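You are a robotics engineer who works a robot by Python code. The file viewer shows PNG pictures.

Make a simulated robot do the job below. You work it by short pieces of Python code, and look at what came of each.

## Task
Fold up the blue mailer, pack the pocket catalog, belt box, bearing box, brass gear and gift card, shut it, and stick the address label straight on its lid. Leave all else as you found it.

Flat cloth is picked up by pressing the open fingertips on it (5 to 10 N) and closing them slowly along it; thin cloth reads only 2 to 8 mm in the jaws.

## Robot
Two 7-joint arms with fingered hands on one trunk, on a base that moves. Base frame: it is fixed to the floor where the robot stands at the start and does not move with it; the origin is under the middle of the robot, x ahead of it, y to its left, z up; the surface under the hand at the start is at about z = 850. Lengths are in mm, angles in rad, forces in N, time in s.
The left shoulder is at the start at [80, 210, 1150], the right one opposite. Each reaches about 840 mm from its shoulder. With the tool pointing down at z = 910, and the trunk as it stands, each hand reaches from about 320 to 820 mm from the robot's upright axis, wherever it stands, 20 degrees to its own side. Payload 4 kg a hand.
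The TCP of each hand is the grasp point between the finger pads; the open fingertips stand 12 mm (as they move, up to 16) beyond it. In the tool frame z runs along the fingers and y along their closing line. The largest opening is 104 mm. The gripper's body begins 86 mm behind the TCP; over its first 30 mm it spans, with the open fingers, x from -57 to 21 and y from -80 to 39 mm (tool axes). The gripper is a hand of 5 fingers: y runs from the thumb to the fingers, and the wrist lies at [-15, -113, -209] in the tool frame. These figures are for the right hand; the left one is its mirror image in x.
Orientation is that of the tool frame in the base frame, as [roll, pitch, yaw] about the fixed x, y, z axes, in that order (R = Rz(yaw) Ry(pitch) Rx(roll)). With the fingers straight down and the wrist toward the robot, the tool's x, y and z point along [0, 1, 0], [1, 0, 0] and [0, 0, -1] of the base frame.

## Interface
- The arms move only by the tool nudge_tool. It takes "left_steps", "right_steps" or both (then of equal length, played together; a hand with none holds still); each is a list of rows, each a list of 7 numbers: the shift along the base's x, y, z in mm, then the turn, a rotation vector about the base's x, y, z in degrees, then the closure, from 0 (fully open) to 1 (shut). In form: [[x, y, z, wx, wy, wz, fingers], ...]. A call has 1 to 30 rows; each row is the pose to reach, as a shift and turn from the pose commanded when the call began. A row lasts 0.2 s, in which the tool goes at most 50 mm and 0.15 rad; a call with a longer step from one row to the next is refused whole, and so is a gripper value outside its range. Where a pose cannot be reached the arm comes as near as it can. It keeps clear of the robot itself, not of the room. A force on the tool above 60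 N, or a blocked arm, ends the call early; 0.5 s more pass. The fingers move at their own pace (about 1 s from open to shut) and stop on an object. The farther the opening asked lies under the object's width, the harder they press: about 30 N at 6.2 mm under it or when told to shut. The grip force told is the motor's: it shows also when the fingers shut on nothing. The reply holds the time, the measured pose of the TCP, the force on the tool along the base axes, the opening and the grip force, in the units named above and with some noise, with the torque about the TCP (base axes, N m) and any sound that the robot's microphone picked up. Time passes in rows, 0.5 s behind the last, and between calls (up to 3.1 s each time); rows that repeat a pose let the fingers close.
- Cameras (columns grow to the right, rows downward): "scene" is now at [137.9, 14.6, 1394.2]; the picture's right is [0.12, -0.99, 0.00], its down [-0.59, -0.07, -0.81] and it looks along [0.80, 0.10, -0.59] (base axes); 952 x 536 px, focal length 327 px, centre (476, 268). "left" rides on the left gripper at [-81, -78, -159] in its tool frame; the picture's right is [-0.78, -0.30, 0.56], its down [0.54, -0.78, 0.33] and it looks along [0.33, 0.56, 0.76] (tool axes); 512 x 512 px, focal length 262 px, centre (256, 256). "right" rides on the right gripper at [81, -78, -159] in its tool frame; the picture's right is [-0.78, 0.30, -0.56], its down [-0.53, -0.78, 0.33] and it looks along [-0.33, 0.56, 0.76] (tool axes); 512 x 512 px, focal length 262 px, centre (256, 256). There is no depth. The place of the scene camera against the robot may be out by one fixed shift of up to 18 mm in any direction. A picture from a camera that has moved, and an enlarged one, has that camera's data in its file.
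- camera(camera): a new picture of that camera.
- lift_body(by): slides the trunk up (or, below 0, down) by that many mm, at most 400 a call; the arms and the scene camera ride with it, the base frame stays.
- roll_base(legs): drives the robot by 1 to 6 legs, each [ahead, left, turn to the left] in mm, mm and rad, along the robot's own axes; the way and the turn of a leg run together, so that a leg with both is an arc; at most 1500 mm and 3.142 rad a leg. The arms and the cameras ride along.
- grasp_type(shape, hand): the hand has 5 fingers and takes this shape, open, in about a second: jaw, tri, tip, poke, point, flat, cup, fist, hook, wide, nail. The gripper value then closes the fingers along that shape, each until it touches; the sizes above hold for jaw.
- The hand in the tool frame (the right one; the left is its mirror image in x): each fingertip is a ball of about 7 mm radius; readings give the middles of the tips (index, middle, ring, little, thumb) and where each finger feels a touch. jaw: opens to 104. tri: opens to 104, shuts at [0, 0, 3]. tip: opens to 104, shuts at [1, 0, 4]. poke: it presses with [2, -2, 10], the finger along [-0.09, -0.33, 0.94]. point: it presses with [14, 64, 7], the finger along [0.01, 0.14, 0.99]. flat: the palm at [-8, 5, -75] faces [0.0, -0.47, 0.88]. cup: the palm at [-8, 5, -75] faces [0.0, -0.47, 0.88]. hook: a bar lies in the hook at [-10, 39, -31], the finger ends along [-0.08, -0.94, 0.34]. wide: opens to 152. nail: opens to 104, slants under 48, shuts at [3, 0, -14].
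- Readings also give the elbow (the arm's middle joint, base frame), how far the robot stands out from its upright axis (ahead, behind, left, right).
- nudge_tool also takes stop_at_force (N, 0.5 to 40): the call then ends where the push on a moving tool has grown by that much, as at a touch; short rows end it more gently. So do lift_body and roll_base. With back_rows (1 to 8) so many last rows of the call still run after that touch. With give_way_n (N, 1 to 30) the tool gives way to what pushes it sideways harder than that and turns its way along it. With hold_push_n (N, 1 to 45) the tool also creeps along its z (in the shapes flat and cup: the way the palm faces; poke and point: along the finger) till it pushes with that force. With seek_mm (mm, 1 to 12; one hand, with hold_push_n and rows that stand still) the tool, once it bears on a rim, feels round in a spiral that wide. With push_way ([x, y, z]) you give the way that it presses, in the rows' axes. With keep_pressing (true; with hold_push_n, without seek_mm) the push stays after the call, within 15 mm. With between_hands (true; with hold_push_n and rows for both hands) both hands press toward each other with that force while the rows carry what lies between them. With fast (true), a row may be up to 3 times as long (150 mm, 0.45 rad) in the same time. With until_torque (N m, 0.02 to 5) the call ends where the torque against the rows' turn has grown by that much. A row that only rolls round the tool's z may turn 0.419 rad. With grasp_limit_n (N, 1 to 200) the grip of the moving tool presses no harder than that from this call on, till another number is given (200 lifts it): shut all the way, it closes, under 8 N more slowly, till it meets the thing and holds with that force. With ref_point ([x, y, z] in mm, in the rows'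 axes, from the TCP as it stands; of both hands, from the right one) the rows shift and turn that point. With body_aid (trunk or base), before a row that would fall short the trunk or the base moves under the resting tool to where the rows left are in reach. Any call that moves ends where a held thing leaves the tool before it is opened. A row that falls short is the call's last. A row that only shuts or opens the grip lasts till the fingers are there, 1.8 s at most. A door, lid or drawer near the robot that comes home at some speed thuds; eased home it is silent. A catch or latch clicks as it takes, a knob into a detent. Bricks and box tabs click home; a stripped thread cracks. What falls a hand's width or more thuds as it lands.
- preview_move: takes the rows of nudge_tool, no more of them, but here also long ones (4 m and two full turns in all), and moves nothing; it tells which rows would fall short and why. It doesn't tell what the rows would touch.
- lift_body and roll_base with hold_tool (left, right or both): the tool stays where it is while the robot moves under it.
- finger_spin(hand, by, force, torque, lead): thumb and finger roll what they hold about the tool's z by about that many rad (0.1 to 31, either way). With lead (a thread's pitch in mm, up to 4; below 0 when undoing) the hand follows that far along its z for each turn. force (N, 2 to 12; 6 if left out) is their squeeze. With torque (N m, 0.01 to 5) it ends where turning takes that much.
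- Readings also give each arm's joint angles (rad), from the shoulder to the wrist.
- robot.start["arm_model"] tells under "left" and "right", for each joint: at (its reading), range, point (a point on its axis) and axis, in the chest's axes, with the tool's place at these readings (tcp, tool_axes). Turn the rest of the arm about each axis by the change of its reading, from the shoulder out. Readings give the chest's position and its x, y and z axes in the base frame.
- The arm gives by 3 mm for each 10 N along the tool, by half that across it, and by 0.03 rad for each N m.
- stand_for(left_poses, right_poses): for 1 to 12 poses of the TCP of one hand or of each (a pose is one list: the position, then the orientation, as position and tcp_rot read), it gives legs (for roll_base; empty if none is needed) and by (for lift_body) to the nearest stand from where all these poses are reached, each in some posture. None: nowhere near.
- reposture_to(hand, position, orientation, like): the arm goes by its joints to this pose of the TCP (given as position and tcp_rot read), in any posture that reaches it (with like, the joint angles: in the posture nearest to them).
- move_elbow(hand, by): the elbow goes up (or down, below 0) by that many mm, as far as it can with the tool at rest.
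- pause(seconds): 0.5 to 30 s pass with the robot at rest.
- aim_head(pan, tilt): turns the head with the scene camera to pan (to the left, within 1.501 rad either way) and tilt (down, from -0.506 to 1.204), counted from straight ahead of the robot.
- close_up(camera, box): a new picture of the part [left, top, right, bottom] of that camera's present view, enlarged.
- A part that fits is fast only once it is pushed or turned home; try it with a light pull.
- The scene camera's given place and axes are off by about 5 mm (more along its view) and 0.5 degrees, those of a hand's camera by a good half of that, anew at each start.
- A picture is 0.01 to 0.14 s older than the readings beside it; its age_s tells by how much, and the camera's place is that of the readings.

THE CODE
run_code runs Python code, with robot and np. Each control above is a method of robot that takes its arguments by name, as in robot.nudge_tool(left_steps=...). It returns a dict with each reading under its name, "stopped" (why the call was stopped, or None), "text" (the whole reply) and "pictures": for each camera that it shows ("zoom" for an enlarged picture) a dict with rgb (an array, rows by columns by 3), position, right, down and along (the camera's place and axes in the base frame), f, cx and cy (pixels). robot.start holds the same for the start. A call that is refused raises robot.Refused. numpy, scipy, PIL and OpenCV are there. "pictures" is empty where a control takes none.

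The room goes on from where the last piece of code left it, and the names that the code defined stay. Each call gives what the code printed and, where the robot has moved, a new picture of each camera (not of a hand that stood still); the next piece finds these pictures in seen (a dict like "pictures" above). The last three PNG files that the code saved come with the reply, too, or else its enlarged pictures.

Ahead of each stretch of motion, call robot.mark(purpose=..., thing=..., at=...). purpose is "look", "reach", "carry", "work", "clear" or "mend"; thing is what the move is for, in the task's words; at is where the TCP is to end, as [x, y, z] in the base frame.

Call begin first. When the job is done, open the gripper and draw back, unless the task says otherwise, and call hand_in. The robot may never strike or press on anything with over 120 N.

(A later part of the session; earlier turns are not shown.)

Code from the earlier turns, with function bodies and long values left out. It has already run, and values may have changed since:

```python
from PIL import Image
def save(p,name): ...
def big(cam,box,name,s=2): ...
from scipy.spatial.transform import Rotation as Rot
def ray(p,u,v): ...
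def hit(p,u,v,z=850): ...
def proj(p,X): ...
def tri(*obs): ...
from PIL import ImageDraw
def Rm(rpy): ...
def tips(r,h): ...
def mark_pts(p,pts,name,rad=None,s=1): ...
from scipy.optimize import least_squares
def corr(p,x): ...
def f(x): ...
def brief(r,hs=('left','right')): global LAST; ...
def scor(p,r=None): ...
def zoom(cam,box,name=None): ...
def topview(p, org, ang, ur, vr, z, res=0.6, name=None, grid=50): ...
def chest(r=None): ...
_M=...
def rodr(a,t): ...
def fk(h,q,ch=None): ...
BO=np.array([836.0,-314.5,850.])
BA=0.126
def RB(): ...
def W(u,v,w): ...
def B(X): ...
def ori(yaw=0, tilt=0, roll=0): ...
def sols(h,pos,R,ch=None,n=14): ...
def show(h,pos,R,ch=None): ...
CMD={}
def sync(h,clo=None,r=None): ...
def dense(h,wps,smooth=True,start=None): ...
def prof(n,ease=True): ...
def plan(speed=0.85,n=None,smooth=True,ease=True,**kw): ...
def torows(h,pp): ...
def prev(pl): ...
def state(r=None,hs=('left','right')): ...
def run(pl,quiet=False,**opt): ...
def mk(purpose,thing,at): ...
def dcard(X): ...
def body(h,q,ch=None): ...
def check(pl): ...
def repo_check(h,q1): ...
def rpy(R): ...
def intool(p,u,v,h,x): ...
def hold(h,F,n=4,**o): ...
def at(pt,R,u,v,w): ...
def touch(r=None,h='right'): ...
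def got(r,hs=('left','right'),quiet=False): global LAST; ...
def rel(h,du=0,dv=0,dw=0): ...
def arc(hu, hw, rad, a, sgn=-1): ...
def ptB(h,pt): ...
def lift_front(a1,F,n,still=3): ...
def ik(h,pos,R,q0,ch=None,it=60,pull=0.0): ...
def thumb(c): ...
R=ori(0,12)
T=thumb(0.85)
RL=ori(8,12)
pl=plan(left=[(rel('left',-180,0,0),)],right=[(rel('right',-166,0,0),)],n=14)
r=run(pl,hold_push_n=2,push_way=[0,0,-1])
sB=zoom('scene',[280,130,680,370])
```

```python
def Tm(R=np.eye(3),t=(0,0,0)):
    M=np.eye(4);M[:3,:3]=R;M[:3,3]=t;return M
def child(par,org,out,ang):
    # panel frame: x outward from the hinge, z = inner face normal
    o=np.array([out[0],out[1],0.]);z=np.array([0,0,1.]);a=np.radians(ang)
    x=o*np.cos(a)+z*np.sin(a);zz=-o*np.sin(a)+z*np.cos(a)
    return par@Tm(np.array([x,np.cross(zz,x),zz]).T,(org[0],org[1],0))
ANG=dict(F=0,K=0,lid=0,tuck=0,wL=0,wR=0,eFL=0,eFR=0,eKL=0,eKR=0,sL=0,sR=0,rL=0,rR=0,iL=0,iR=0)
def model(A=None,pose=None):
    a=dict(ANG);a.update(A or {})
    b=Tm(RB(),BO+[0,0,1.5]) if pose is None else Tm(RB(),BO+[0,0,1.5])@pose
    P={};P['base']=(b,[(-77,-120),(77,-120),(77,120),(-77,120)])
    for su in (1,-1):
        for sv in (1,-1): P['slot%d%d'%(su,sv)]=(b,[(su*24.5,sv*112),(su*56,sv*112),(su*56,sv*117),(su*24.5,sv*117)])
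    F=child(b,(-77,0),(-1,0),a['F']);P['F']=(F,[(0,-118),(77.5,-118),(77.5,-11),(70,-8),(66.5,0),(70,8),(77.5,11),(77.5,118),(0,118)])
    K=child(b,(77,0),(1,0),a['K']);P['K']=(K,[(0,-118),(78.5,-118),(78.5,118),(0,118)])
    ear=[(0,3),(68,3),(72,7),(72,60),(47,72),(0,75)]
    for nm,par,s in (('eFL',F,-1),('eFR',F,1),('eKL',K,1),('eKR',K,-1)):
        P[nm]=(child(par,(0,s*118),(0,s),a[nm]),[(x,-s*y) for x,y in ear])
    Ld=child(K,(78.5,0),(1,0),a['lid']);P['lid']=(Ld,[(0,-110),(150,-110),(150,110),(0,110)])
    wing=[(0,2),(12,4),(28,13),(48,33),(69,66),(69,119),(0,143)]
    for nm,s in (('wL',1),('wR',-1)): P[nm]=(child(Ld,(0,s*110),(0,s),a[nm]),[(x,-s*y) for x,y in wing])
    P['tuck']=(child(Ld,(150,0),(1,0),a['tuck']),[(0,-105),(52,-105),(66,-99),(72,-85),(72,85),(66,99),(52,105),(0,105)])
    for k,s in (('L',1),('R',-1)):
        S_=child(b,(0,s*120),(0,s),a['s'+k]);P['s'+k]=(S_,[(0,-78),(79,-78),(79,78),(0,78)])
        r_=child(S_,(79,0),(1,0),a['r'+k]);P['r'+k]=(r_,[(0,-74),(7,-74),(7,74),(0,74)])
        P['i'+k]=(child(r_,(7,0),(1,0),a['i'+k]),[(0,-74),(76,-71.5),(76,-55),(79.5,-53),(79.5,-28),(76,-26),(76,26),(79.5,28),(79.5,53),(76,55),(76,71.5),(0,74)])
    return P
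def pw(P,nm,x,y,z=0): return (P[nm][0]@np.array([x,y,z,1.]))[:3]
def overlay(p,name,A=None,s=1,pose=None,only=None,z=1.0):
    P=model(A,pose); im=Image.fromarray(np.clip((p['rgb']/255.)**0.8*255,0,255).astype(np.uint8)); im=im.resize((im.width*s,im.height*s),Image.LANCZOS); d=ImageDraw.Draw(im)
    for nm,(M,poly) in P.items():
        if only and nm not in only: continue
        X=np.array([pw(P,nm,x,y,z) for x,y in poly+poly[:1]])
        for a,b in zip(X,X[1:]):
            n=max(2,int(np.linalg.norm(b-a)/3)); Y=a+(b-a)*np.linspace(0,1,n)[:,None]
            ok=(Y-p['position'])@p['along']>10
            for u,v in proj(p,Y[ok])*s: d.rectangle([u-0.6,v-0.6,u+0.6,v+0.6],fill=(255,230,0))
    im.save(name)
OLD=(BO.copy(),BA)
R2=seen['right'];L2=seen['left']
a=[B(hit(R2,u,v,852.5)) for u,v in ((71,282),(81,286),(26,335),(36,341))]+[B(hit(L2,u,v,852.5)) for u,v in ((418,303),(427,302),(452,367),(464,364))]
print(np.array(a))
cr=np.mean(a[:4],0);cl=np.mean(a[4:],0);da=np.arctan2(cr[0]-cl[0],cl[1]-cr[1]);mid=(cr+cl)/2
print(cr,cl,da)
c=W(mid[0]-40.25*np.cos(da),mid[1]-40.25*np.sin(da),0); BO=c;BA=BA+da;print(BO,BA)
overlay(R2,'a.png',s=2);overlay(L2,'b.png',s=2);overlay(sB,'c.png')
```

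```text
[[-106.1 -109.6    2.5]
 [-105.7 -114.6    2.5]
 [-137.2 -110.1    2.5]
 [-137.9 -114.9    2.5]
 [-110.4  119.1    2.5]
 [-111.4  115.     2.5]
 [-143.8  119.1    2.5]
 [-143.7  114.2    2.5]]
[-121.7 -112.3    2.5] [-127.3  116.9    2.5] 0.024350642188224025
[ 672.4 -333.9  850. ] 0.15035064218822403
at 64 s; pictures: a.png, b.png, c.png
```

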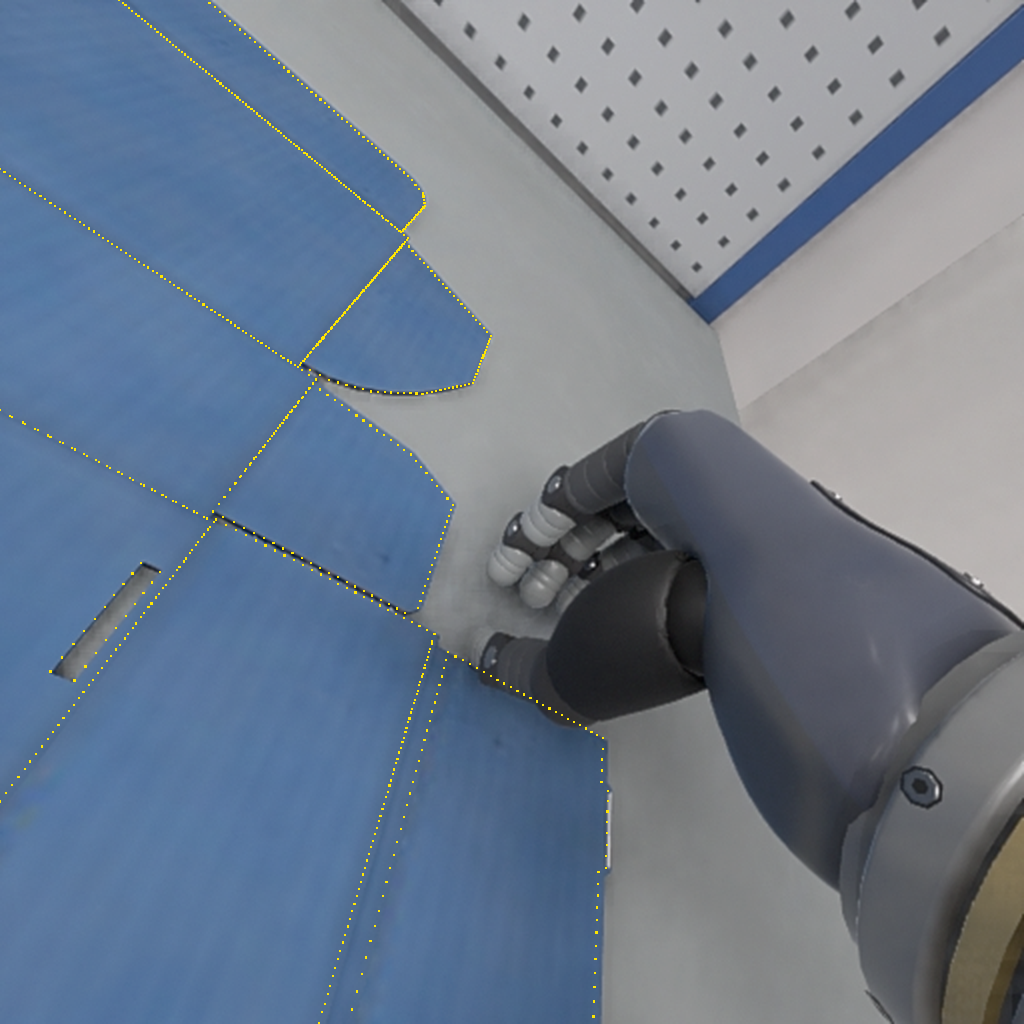

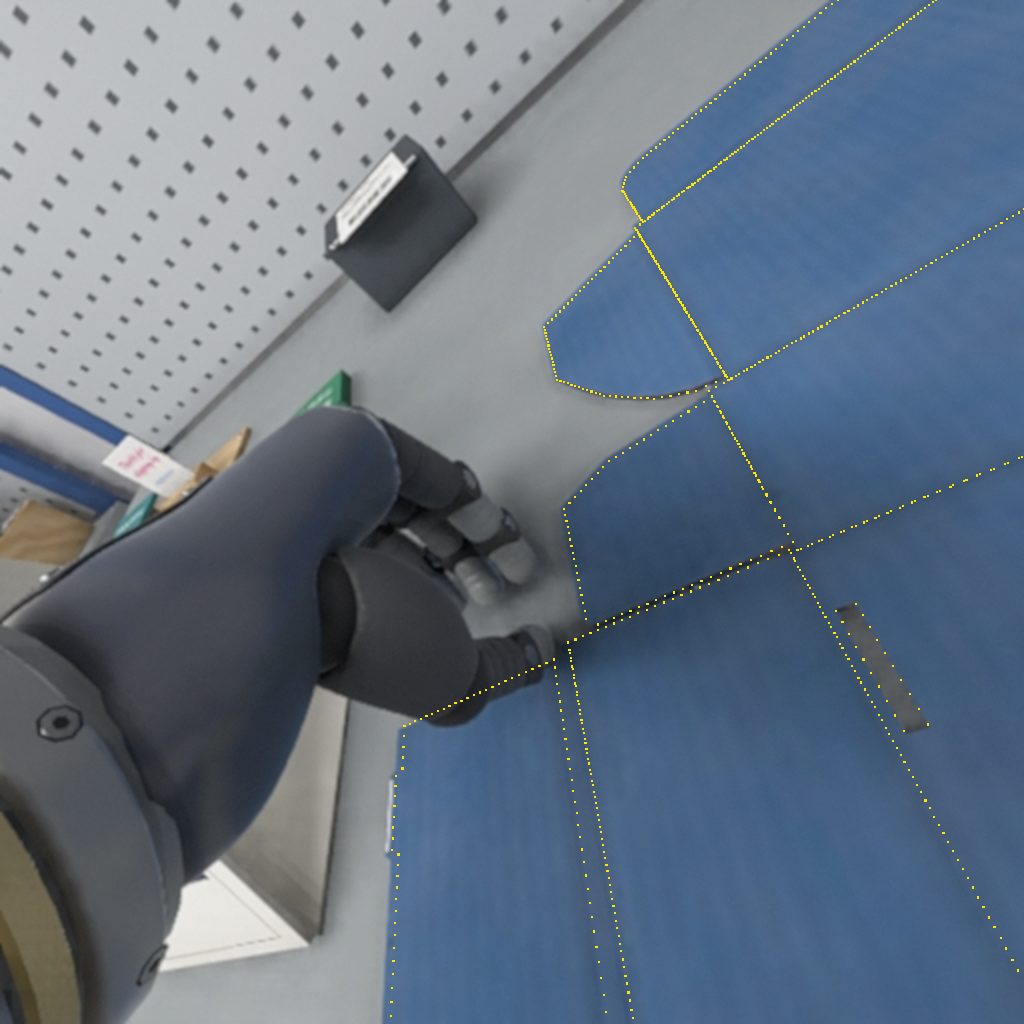

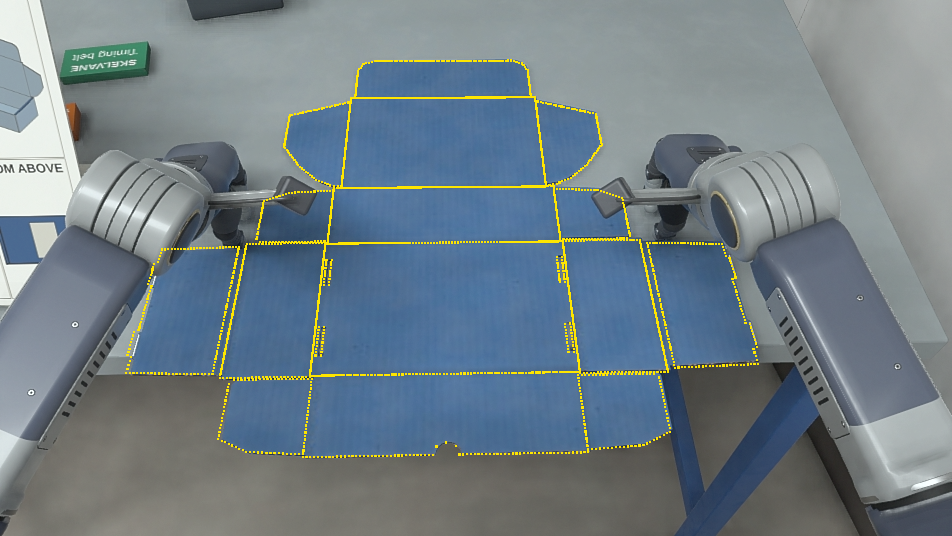

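```python
state()
T0=np.array([0.3,-59,2.4])
def th_front(a,rad,tilt,yaw=15,v=-75):
    R=ori(yaw,tilt); u,w=arc(-77,1.5,rad,a); return (at(T0,R,u,v,w),R,0)
RLh=ori(-60,-1.2)
pl=plan(left=[(rel('left',5,0,35),),(W(30,110,60),ori(-40,3),0.7),(W(22,68,19),RLh,0.7)],
        right=[(rel('right',5,0,40),),(W(-40,-150,95),ori(8,25),0.4),(at(T0,ori(15,45),-185,-80,20),ori(15,45),0),(at(T0,ori(15,50),-172,-76,-28),ori(15,50),0),th_front(-24,66,50)],speed=0.8)
check(pl);prev(pl)
for p,R,c in pl['right']: print(B(p+R@thumb(c)),B(p+R@np.array([-11,59-52*c,4])))
```

```text
L [ 89.5 208.6  16. ] yaw 7 roll 0 tilt 12 F [0.1 1.2 3.8] gap 17.0 grip 0.1 elb [-321.7  334.8  110.9] q [0.77, 0.63, -1.11, 1.54, 0.12, -1.08, 0.6]
R [  91.8 -218.2   16. ] yaw -1 roll -0 tilt 12 F [ 0.8 -0.1  2.5] gap 14.4 grip 0.0 elb [-333.2 -324.   104.1] q [0.65, 0.59, -0.93, 1.49, 0.19, -1.02, 0.38]
left 14 rows; card 59 table 72 margin 0.72 err 0.0 q [0.56, 0.84, -1.07, 1.36, 1.04, -1.24, -0.52] elb [-260.9  331.4  152.6]
right 14 rows; card 417 table 27 margin 0.31 err 0.0 q [-0.11, -0.5, -0.24, 1.87, 0.31, 0.14, -0.42] elb [-607.8 -232.6  104.2]
every row is in reach
left fingertips at the last pose, as now bent (base frame): [[689.0, -278.0, 864.0], [702.0, -268.0, 864.0], [715.0, -258.0, 868.0], [729.0, -250.0, 880.0], [674.0, -250.0, 865.0]]
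right fingertips at the last pose, as now bent (base frame): [[590.0, -403.0, 880.0], [597.0, -418.0, 880.0], [600.0, -434.0, 883.0], [600.0, -452.0, 893.0], [573.0, -416.0, 857.0]]
[  80.1 -218.2   25.9] [ 110. -230.   31.]
[  81.9 -217.8   50. ] [ 111.8 -229.6   55.1]
[  66.3 -212.6   61.9] [ 105.9 -223.3   70.9]
[  33.7 -200.2   70.8] [  82.6 -209.1   84.6]
[  -7.5 -183.7   76.1] [  50.3 -190.2   95.7]
[ -49.  -166.2   77.5] [  17.1 -169.7  103.8]
[ -83.2 -150.    74.3] [  -9.8 -150.2  108.9]
[-119.  -129.    65.4] [ -40.2 -126.3  111.2]
[-153.9 -106.1   52. ] [ -71.3 -100.2  110.4]
[-178.8  -87.6   34.9] [-94.1 -78.6 106.8]
[-184.5  -79.5   13.8] [-100.5  -68.4   98.1]
[-174.6  -76.9  -27.1] [-96.  -67.2  62.4]
[-154.8  -75.6  -28.3] [-77.1 -66.1  62. ]
[-137.6  -75.4  -26.3] [-59.9 -66.   64. ]
at 64 s; pictures: scene
```

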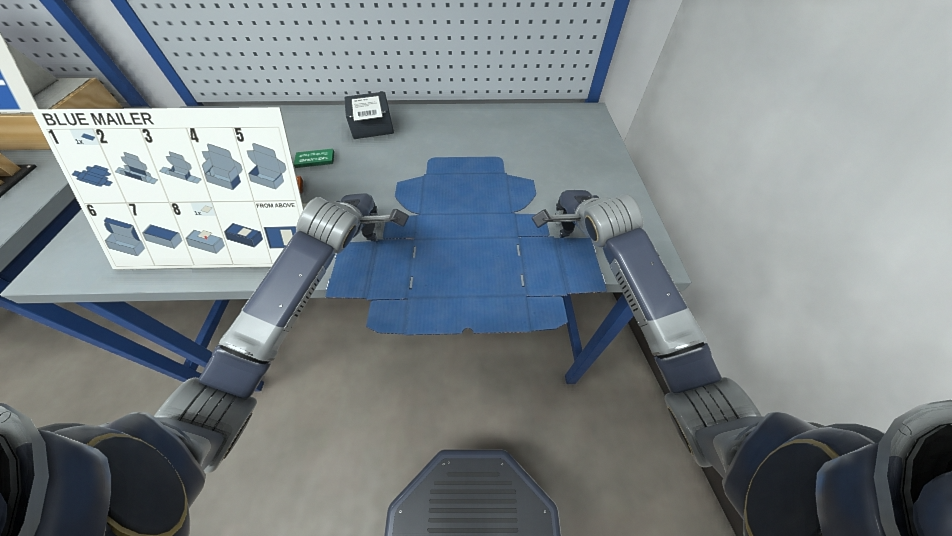

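```python
pl=plan(left=[(rel('left',5,0,35),),(W(30,110,60),ori(-40,3),0.7),(W(22,68,19),RLh,0.7)],
        right=[(rel('right',5,0,40),),(W(-40,-150,95),ori(8,25),0.4),(at(T0,ori(15,45),-188,-80,20),ori(15,45),0),(at(T0,ori(15,50),-175,-76,-26),ori(15,50),0),(at(T0,ori(15,50),-147,-75,-33),ori(15,50),0)],speed=0.75)
mk('reach','blue mailer',pl['right'][-1][0])
r=run(pl,quiet=True)
mk('work','blue mailer',W(22,68,14))
r=hold('left',14,n=4,keep_pressing=True)
print(B(tips(r,'right')))
overlay(seen['right'] if False else robot.camera(camera='right')['pictures']['right'],'a.png',s=2)
```

```text
t 70.0 stopped:  {'left_mean force': [-0.59, 0.19, 11.26], 'left_still pressing with': 14, 'right_mean force': [-0.27, 0.16, 0.05]}
L [23.2 68.8 15.7] yaw -60 roll 0 tilt -1 F [-1.7  1.1 14.1] gap 31.1 grip 0.0 elb [-255.5  345.6  164.9] q [0.6, 0.89, -1.18, 1.36, 1.11, -1.16, -0.5]
R [-114.8  -63.6   12. ] yaw 15 roll -0 tilt 50 F [-0.4  0.1  0.3] gap 95.5 grip 0.0 elb [-612.6 -237.8  111.7] q [-0.14, -0.53, -0.24, 1.86, 0.37, 0.2, -0.48]
  touch left [[24.3, 45.6, 3.3], [39.0, 55.4, 3.5], None, None, [6.1, 92.2, 4.1]]
[[ -76.9  -47.1   55.3]
 [ -72.4  -63.3   54.6]
 [ -70.5  -78.9   58.6]
 [ -82.2  -98.5   66.3]
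 [-149.6  -73.1  -33.3]]
at 70 s; pictures: scene, right, left, a.png
```

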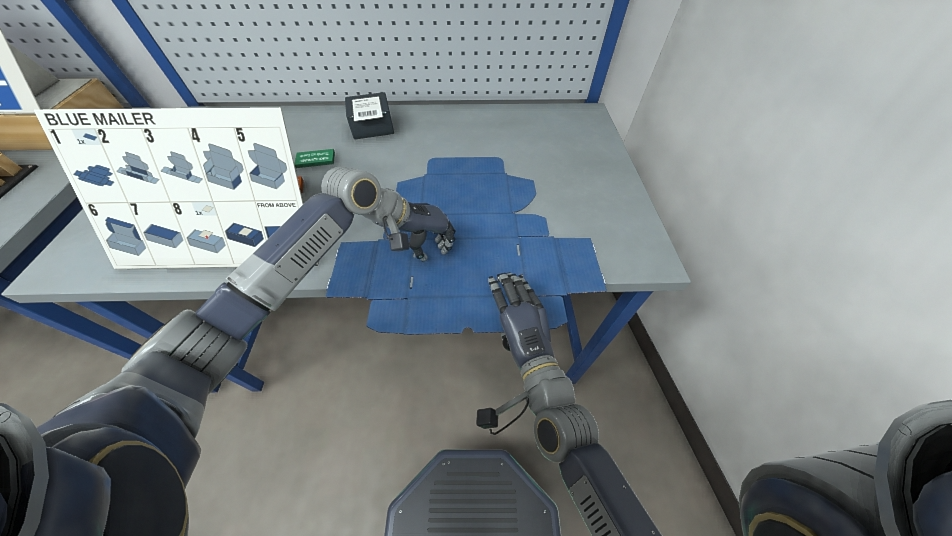

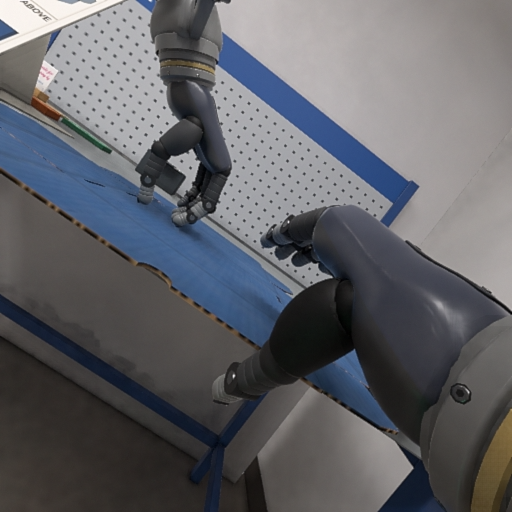

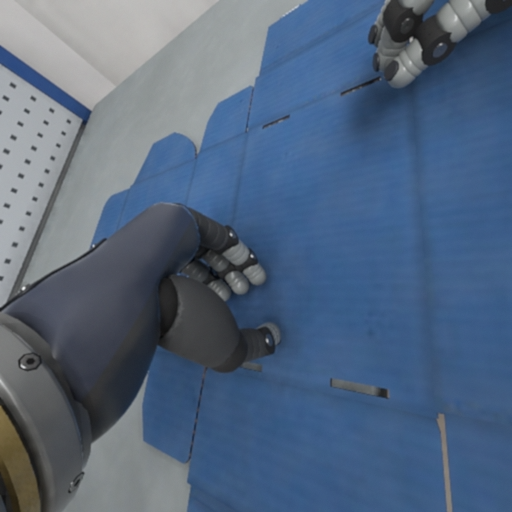

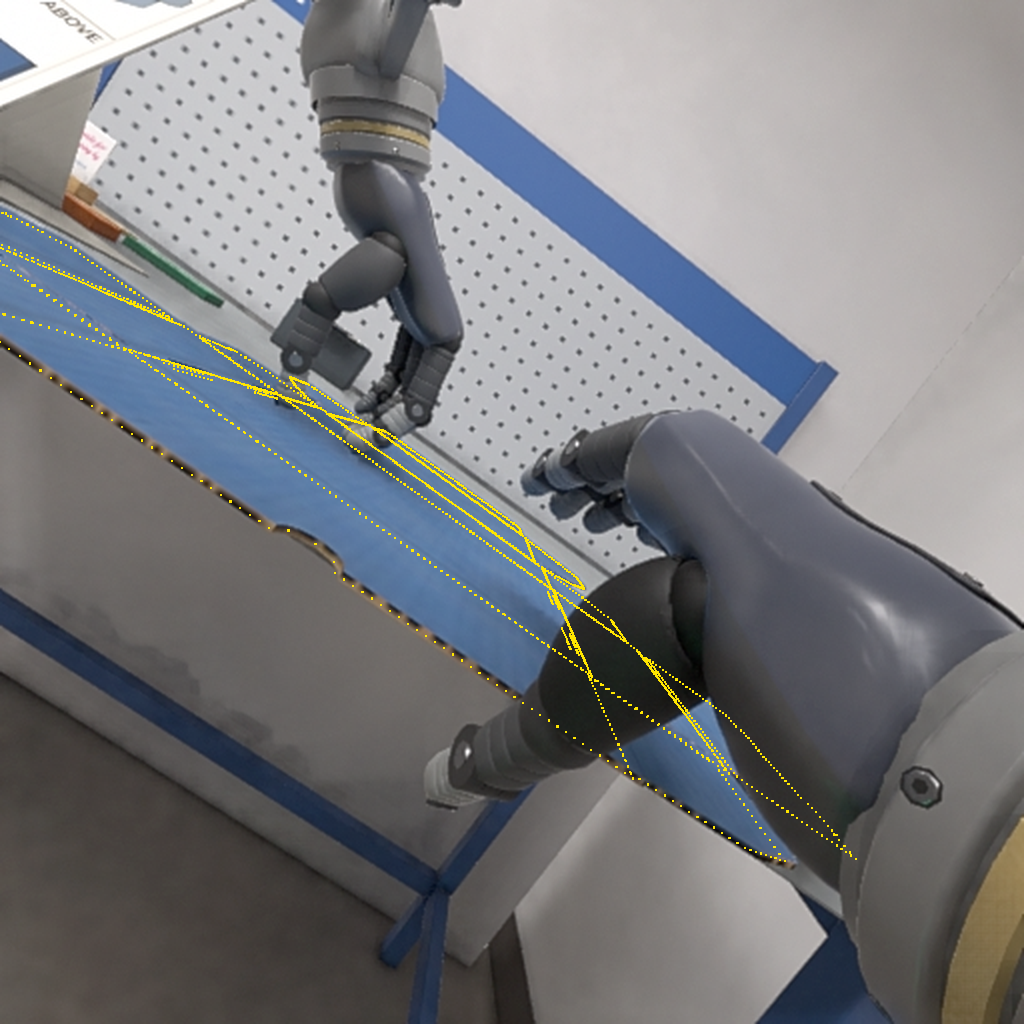

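```python
wps=[th_front(a,rad,t) for a,rad,t in ((-20,68,50),(-5,67,50),(10,66,50),(25,65,48),(40,65,45),(52,65,42))]
pl=plan(right=wps,n=10);pl['right']+=[pl['right'][-1]]*2
mk('work','blue mailer',wps[-1][0])
r=run(pl)
print(B(tips(r,'right'))[4],np.array(r['right_mean force'])@RB())
def cam(c):
    p=robot.camera(camera=c)['pictures'][c]; return scor(p) if c=='scene' else p
overlay(cam('left'),'a.png',dict(F=60),s=2)
```

```text
t 72.9 stopped:  {'left_mean force': [2.21, 1.14, 13.02], 'left_still pressing with': 14, 'right_mean force': [-2.61, -1.79, -2.48]}
L [25.5 70.2 14.7] yaw -60 roll 0 tilt -0 F [ 3.   0.3 13.5] gap 31.2 grip 0.1 elb [-258.4  346.2  163. ] q [0.61, 0.89, -1.18, 1.37, 1.1, -1.16, -0.5]
R [-76.8 -65.5  92.9] yaw 15 roll -0 tilt 42 F [-1.4 -0.9 -3.3] gap 94.9 grip 0.2 elb [-582.4 -148.7   97.6] q [0.49, -0.46, -0.7, 2.13, 0.16, -0.42, -0.46]
  touch left [[29.6, 44.0, 3.2], None, None, None, None]
  touch right [None, None, None, None, [-114.3, -76.2, 62.6]]
[-117.4  -75.1   52.3] [-2.8 -1.4 -2.5]
at 73 s; pictures: scene, right, a.png
```

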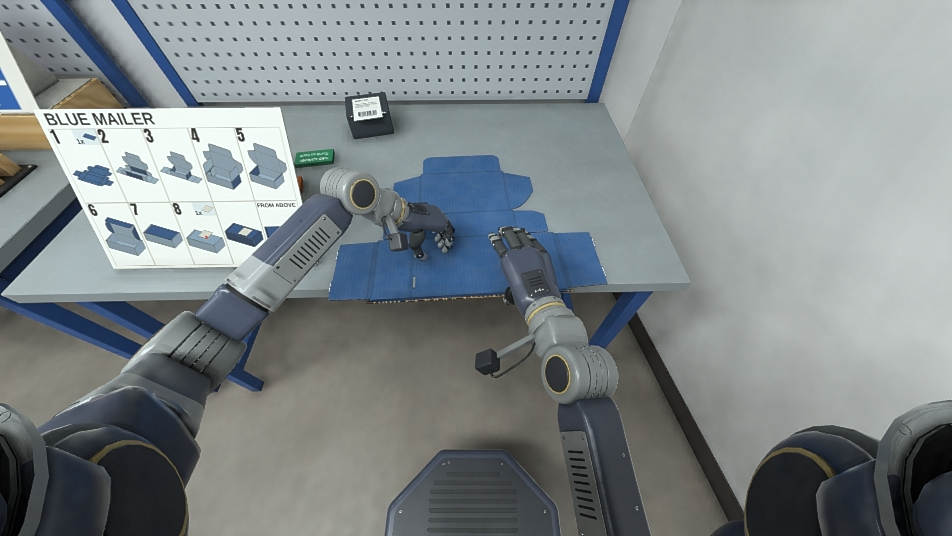

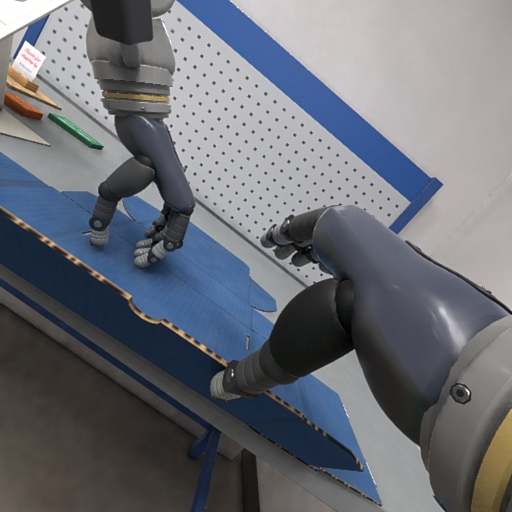

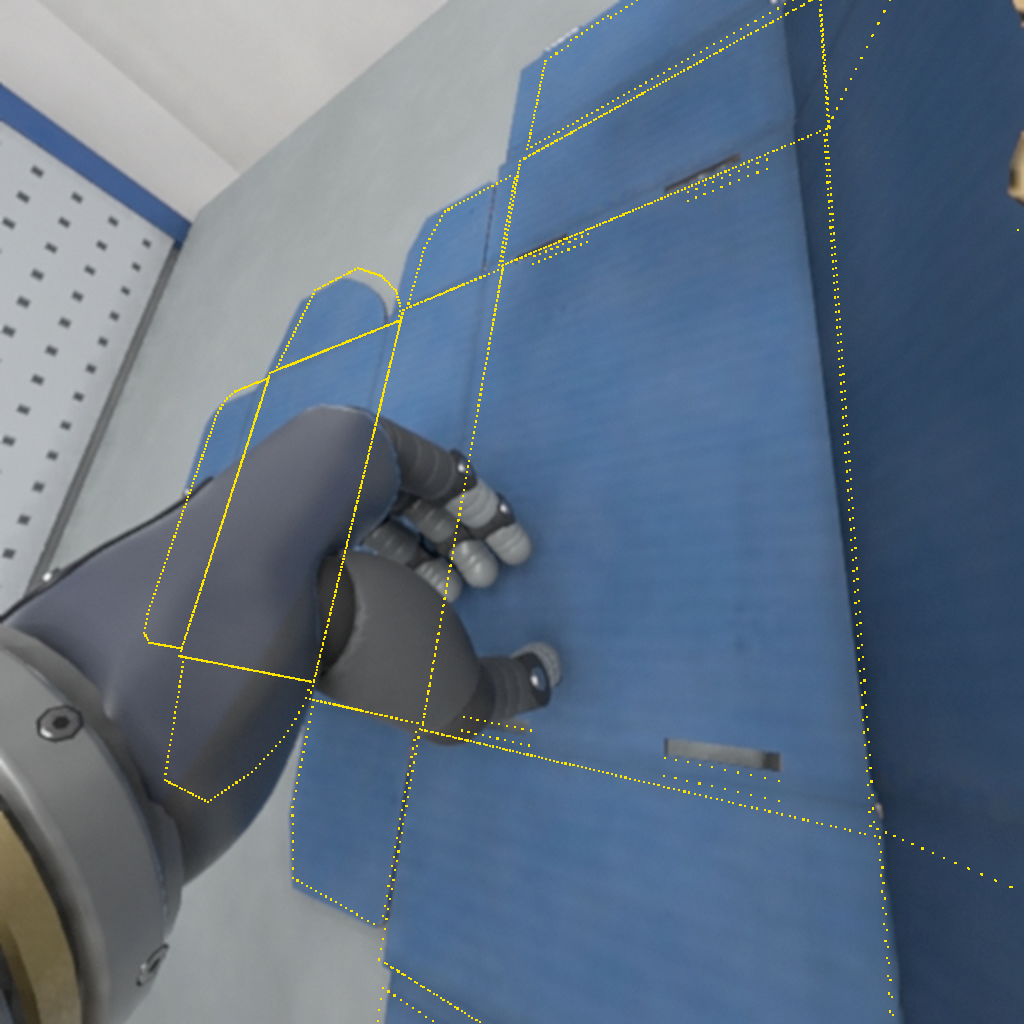

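```python
r=hold('left',28,n=4,keep_pressing=True)
sB=zoom('scene',[310,140,630,320],'a.png')
R2=cam('right'); Image.fromarray(R2['rgb']).resize((1024,1024),Image.LANCZOS).save('b.png')
```

```text
t 76.1 stopped:  {'left_mean force': [3.04, 0.21, 25.28], 'left_still pressing with': 28, 'right_mean force': [-1.78, -0.14, -2.42]}
L [25.2 70.  15.5] yaw -60 roll 0 tilt -0 F [ 4.   0.8 27.7] gap 31.2 grip 0.1 elb [-257.8  347.1  161.5] q [0.6, 0.89, -1.18, 1.36, 1.1, -1.15, -0.5]
R [-77.9 -64.1  92. ] yaw 15 roll -0 tilt 42 F [-1.8 -0.4 -2.3] gap 94.1 grip 0.1 elb [-582.4 -148.7   97.6] q [0.5, -0.46, -0.7, 2.12, 0.16, -0.41, -0.45]
  touch left [[28.9, 44.6, 3.1], [42.8, 55.7, 3.6], None, None, [8.6, 91.7, 3.6]]
  touch right [None, None, None, None, [-115.6, -75.0, 58.9]]
at 77 s; pictures: scene, a.png, b.png
```

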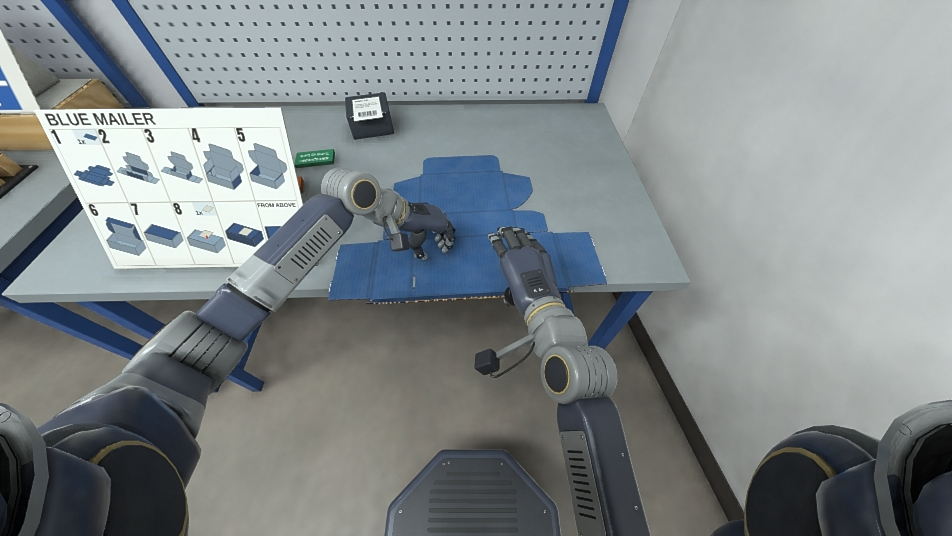

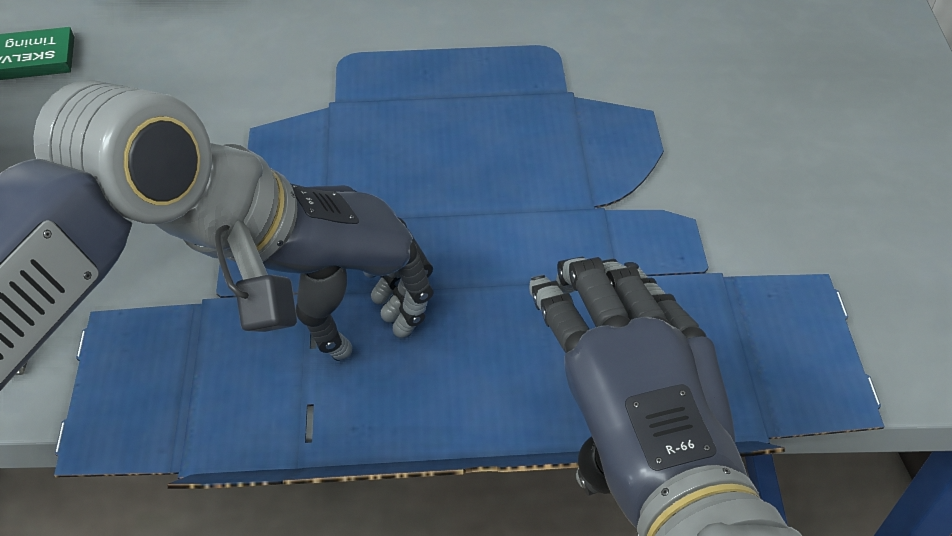

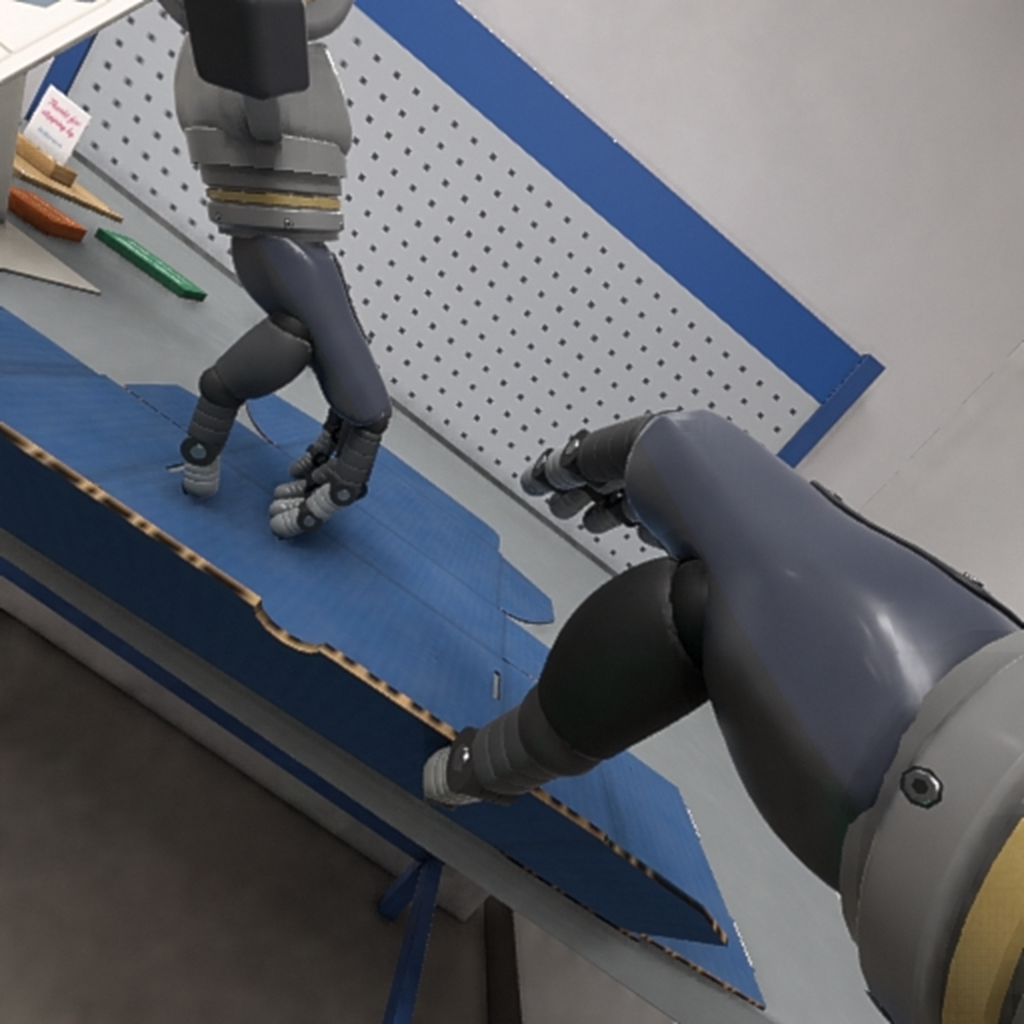

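```python
def fit(obs,free=(),pose=True,apply=True,six=False):
    global BO,BA
    x0=np.r_[np.zeros(6),[ANG[k] for k in free]]
    def mkp(x): return Tm(Rot.from_euler('zyx',[x[2],x[4],x[5]],degrees=True).as_matrix(),(x[0],x[1],x[3]))
    def f(x):
        P=model(dict(zip(free,x[6:])),mkp(x));r=[]
        for p,nm,a,b,u,v in obs:
            X=pw(P,nm,a,b,0.8); z=(X-p['position'])@p['along']
            r+=list((proj(p,X)-[u,v])*z/p['f'])
        k=0.01 if pose else 100; k6=0.02 if six else 100
        return np.r_[r,x[:3]*k,x[3:6]*k6,(x[6:]-x0[6:])*0.003]
    s=least_squares(f,x0);x=s.x
    print('pose',x[:6],dict(zip(free,np.round(x[6:],1).tolist())),'res',np.hypot(*s.fun[:2*len(obs)].reshape(-1,2).T))
    if apply:
        ANG.update(dict(zip(free,x[6:]))); BO=W(x[0],x[1],0);BA=BA+np.radians(x[2])
    return x
ANG['F']=60
fit([(sB,'iL',76,71.5,56,475),(sB,'iL',76,-71.5,90,312),(sB,'iR',76,-71.5,884,428),(sB,'iR',76,71.5,829,275),(sB,'lid',150,110,329,103),(sB,'lid',150,-110,573,92),(sB,'wR',69,119,654,111),
 (R2,'F',77.5,-11,129,300),(R2,'F',77.5,11,162.5,323),(R2,'eFR',72,-60,362,471),(R2,'iR',76,-71.5,382,503)],free=('F',))
print(BO,BA);state()
```

```text
pose [ 5.2 -6.3  2.8  0.  -0.  -0. ] {'F': 52.8} res [1.6 0.8 2.  0.9 1.  1.5 1.6 1.9 1.  2.4 2.4]
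[ 678.5 -339.4  850. ] 0.19989697566667844
L [23.7 75.3 15.5] yaw -62 roll 0 tilt -0 F [ 4.   0.6 27.7] gap 31.2 grip 0.1 elb [-245.2  366.   161.5] q [0.6, 0.89, -1.18, 1.36, 1.1, -1.15, -0.5]
R [-85.8 -53.7  92. ] yaw 12 roll -0 tilt 42 F [-1.8 -0.3 -2.3] gap 94.1 grip 0.1 elb [-594.  -113.1   97.6] q [0.5, -0.46, -0.7, 2.12, 0.16, -0.41, -0.45]
at 77 s; pictures: none, as the robot has not moved
```

```python
t=ptB('right',T0);print(t,np.hypot(t[0]+77,t[2]-1.5),np.degrees(np.arctan2(t[2]-1.5,-77-t[0])))
wps=[th_front(a,rad,tl,12,-63) for a,rad,tl in ((60,68,40),(75,66,37),(90,65,34),(102,65,32),(112,65,30))]
pl=plan(right=wps,n=9);pl['right']+=[pl['right'][-1]]*2
prev(pl)
mk('work','blue mailer',wps[-1][0])
r=run(pl)
print(B(tips(r,'right'))[4],np.array(r['right_mean force'])@RB())
R2=cam('right');overlay(R2,'a.png',dict(F=120),s=2)
sB=zoom('scene',[310,140,630,320]);overlay(sB,'b.png',dict(F=120))
```

```text
[-125.5  -62.6   52.7] 70.51714127596891 46.58194593238096
every row is in reach
right fingertips at the last pose, as now bent (base frame): [[731.0, -364.0, 970.0], [738.0, -380.0, 969.0], [743.0, -395.0, 973.0], [738.0, -415.0, 988.0], [639.0, -411.0, 913.0]]
t 81.2 stopped:  {'left_mean force': [2.35, -0.65, 27.45], 'left_still pressing with': 28, 'right_mean force': [-4.0, -0.65, -0.37]}
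L [23.9 73.3 15. ] yaw -62 roll 0 tilt 0 F [ 1.3 -0.4 27.6] gap 30.8 grip 0.0 elb [-246.5  361.6  162.4] q [0.6, 0.88, -1.18, 1.36, 1.1, -1.15, -0.51]
R [ -8.2 -53.1  93.9] yaw 12 roll 0 tilt 30 F [-4.1  0.4 -1.3] gap 92.1 grip 0.0 elb [-413.7 -263.5   75.9] q [0.74, 0.32, -1.28, 1.94, -0.12, -0.92, 0.45]
  touch left [[25.6, 48.6, 3.2], None, None, None, [7.2, 96.4, 2.4]]
  touch right [None, None, None, None, [-51.9, -62.8, 61.1]]
  !! right off by [-4.4 -0.1  0.6]
[-57.  -63.5  64. ] [-4.   0.2 -0.4]
at 82 s; pictures: scene, right, a.png, b.png
```

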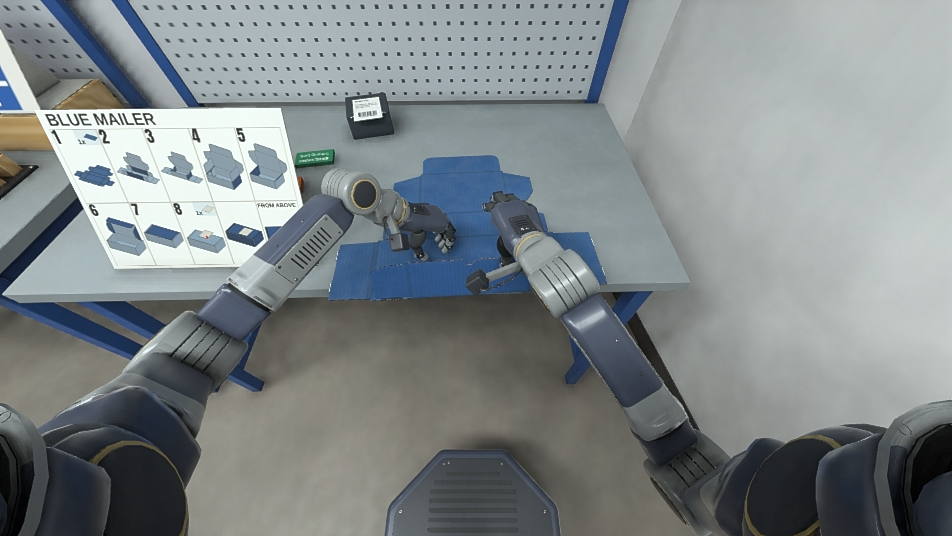

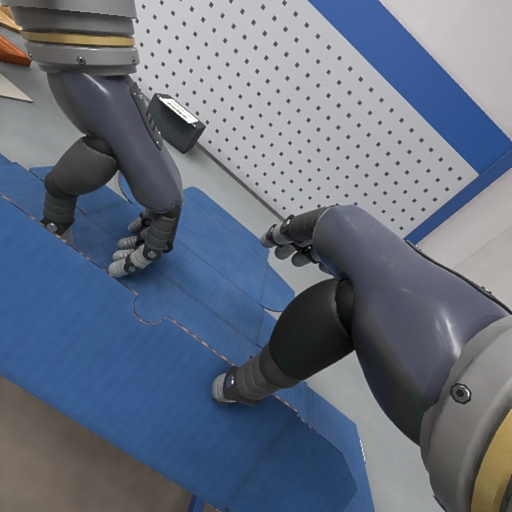

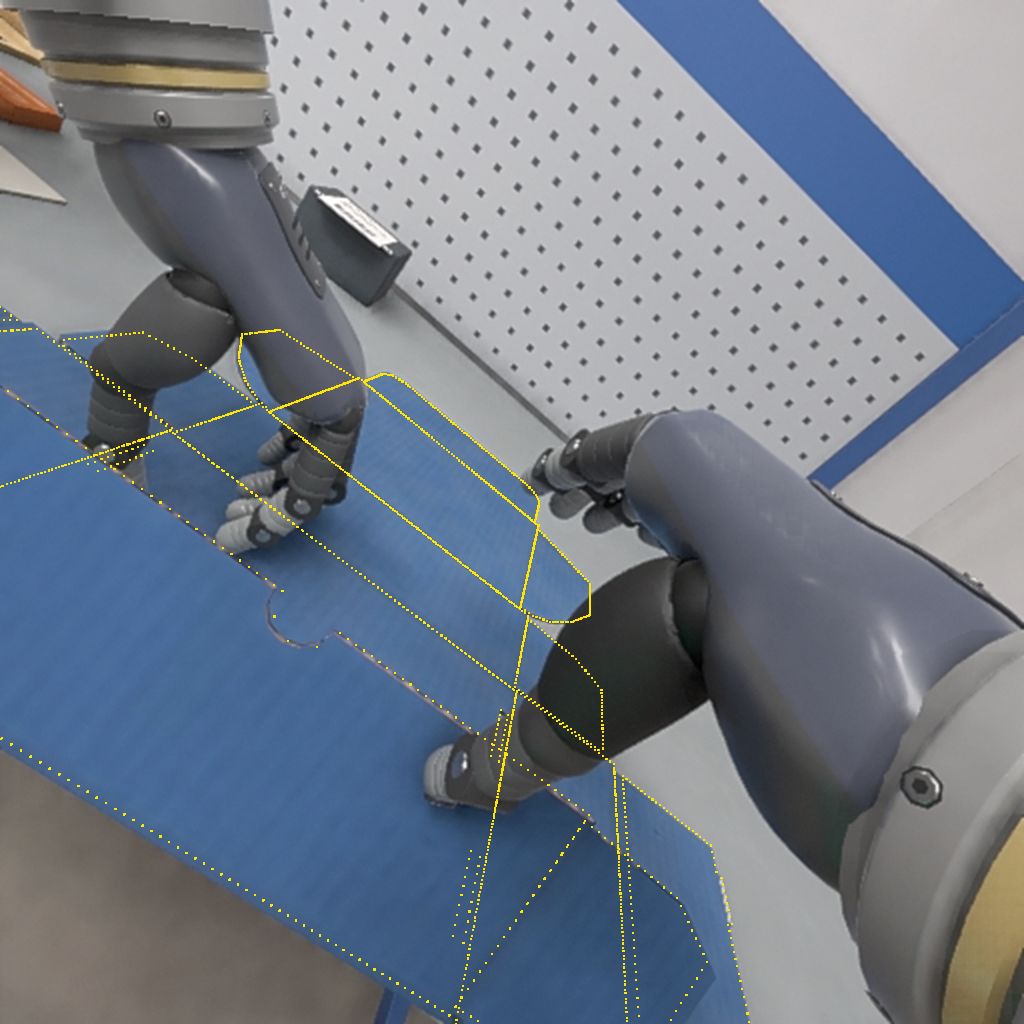

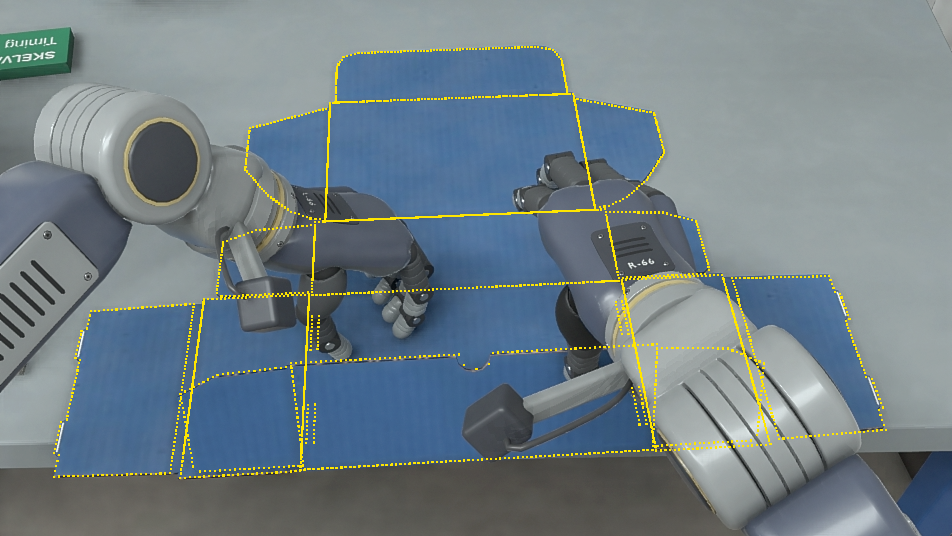

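```python
wps=[th_front(a,rad,tl,12,-63) for a,rad,tl in ((95,66,30),(78,67,30),(62,69,30))]
mk('clear','blue mailer',wps[-1][0])
r=run(plan(right=wps,n=6))
R2=cam('right');overlay(R2,'a.png',dict(F=90),s=2,only=['F','eFR','eFL','base'])
sB=zoom('scene',[310,140,630,320]);overlay(sB,'b.png',dict(F=90),only=['F','eFR','eFL','base'])
```

```text
t 83.9 stopped:  {'left_still pressing with': 28}
L [23.1 73.6 15.9] yaw -62 roll 0 tilt 0 F [ 1.1  0.4 27.9] gap 31.8 grip 0.1 elb [-246.5  361.6  162.4] q [0.6, 0.88, -1.18, 1.36, 1.1, -1.15, -0.51]
R [-60.2 -50.9  93.4] yaw 12 roll 0 tilt 30 F [-0.3  0.3 -0.3] gap 101.2 grip 0.0 elb [-516.4 -135.7   67.7] q [0.96, -0.21, -1.26, 2.1, -0.12, -0.86, -0.1]
  touch left [[25.3, 47.7, 4.0], None, None, None, [8.3, 96.9, 3.4]]
at 84 s; pictures: scene, right, a.png, b.png
```

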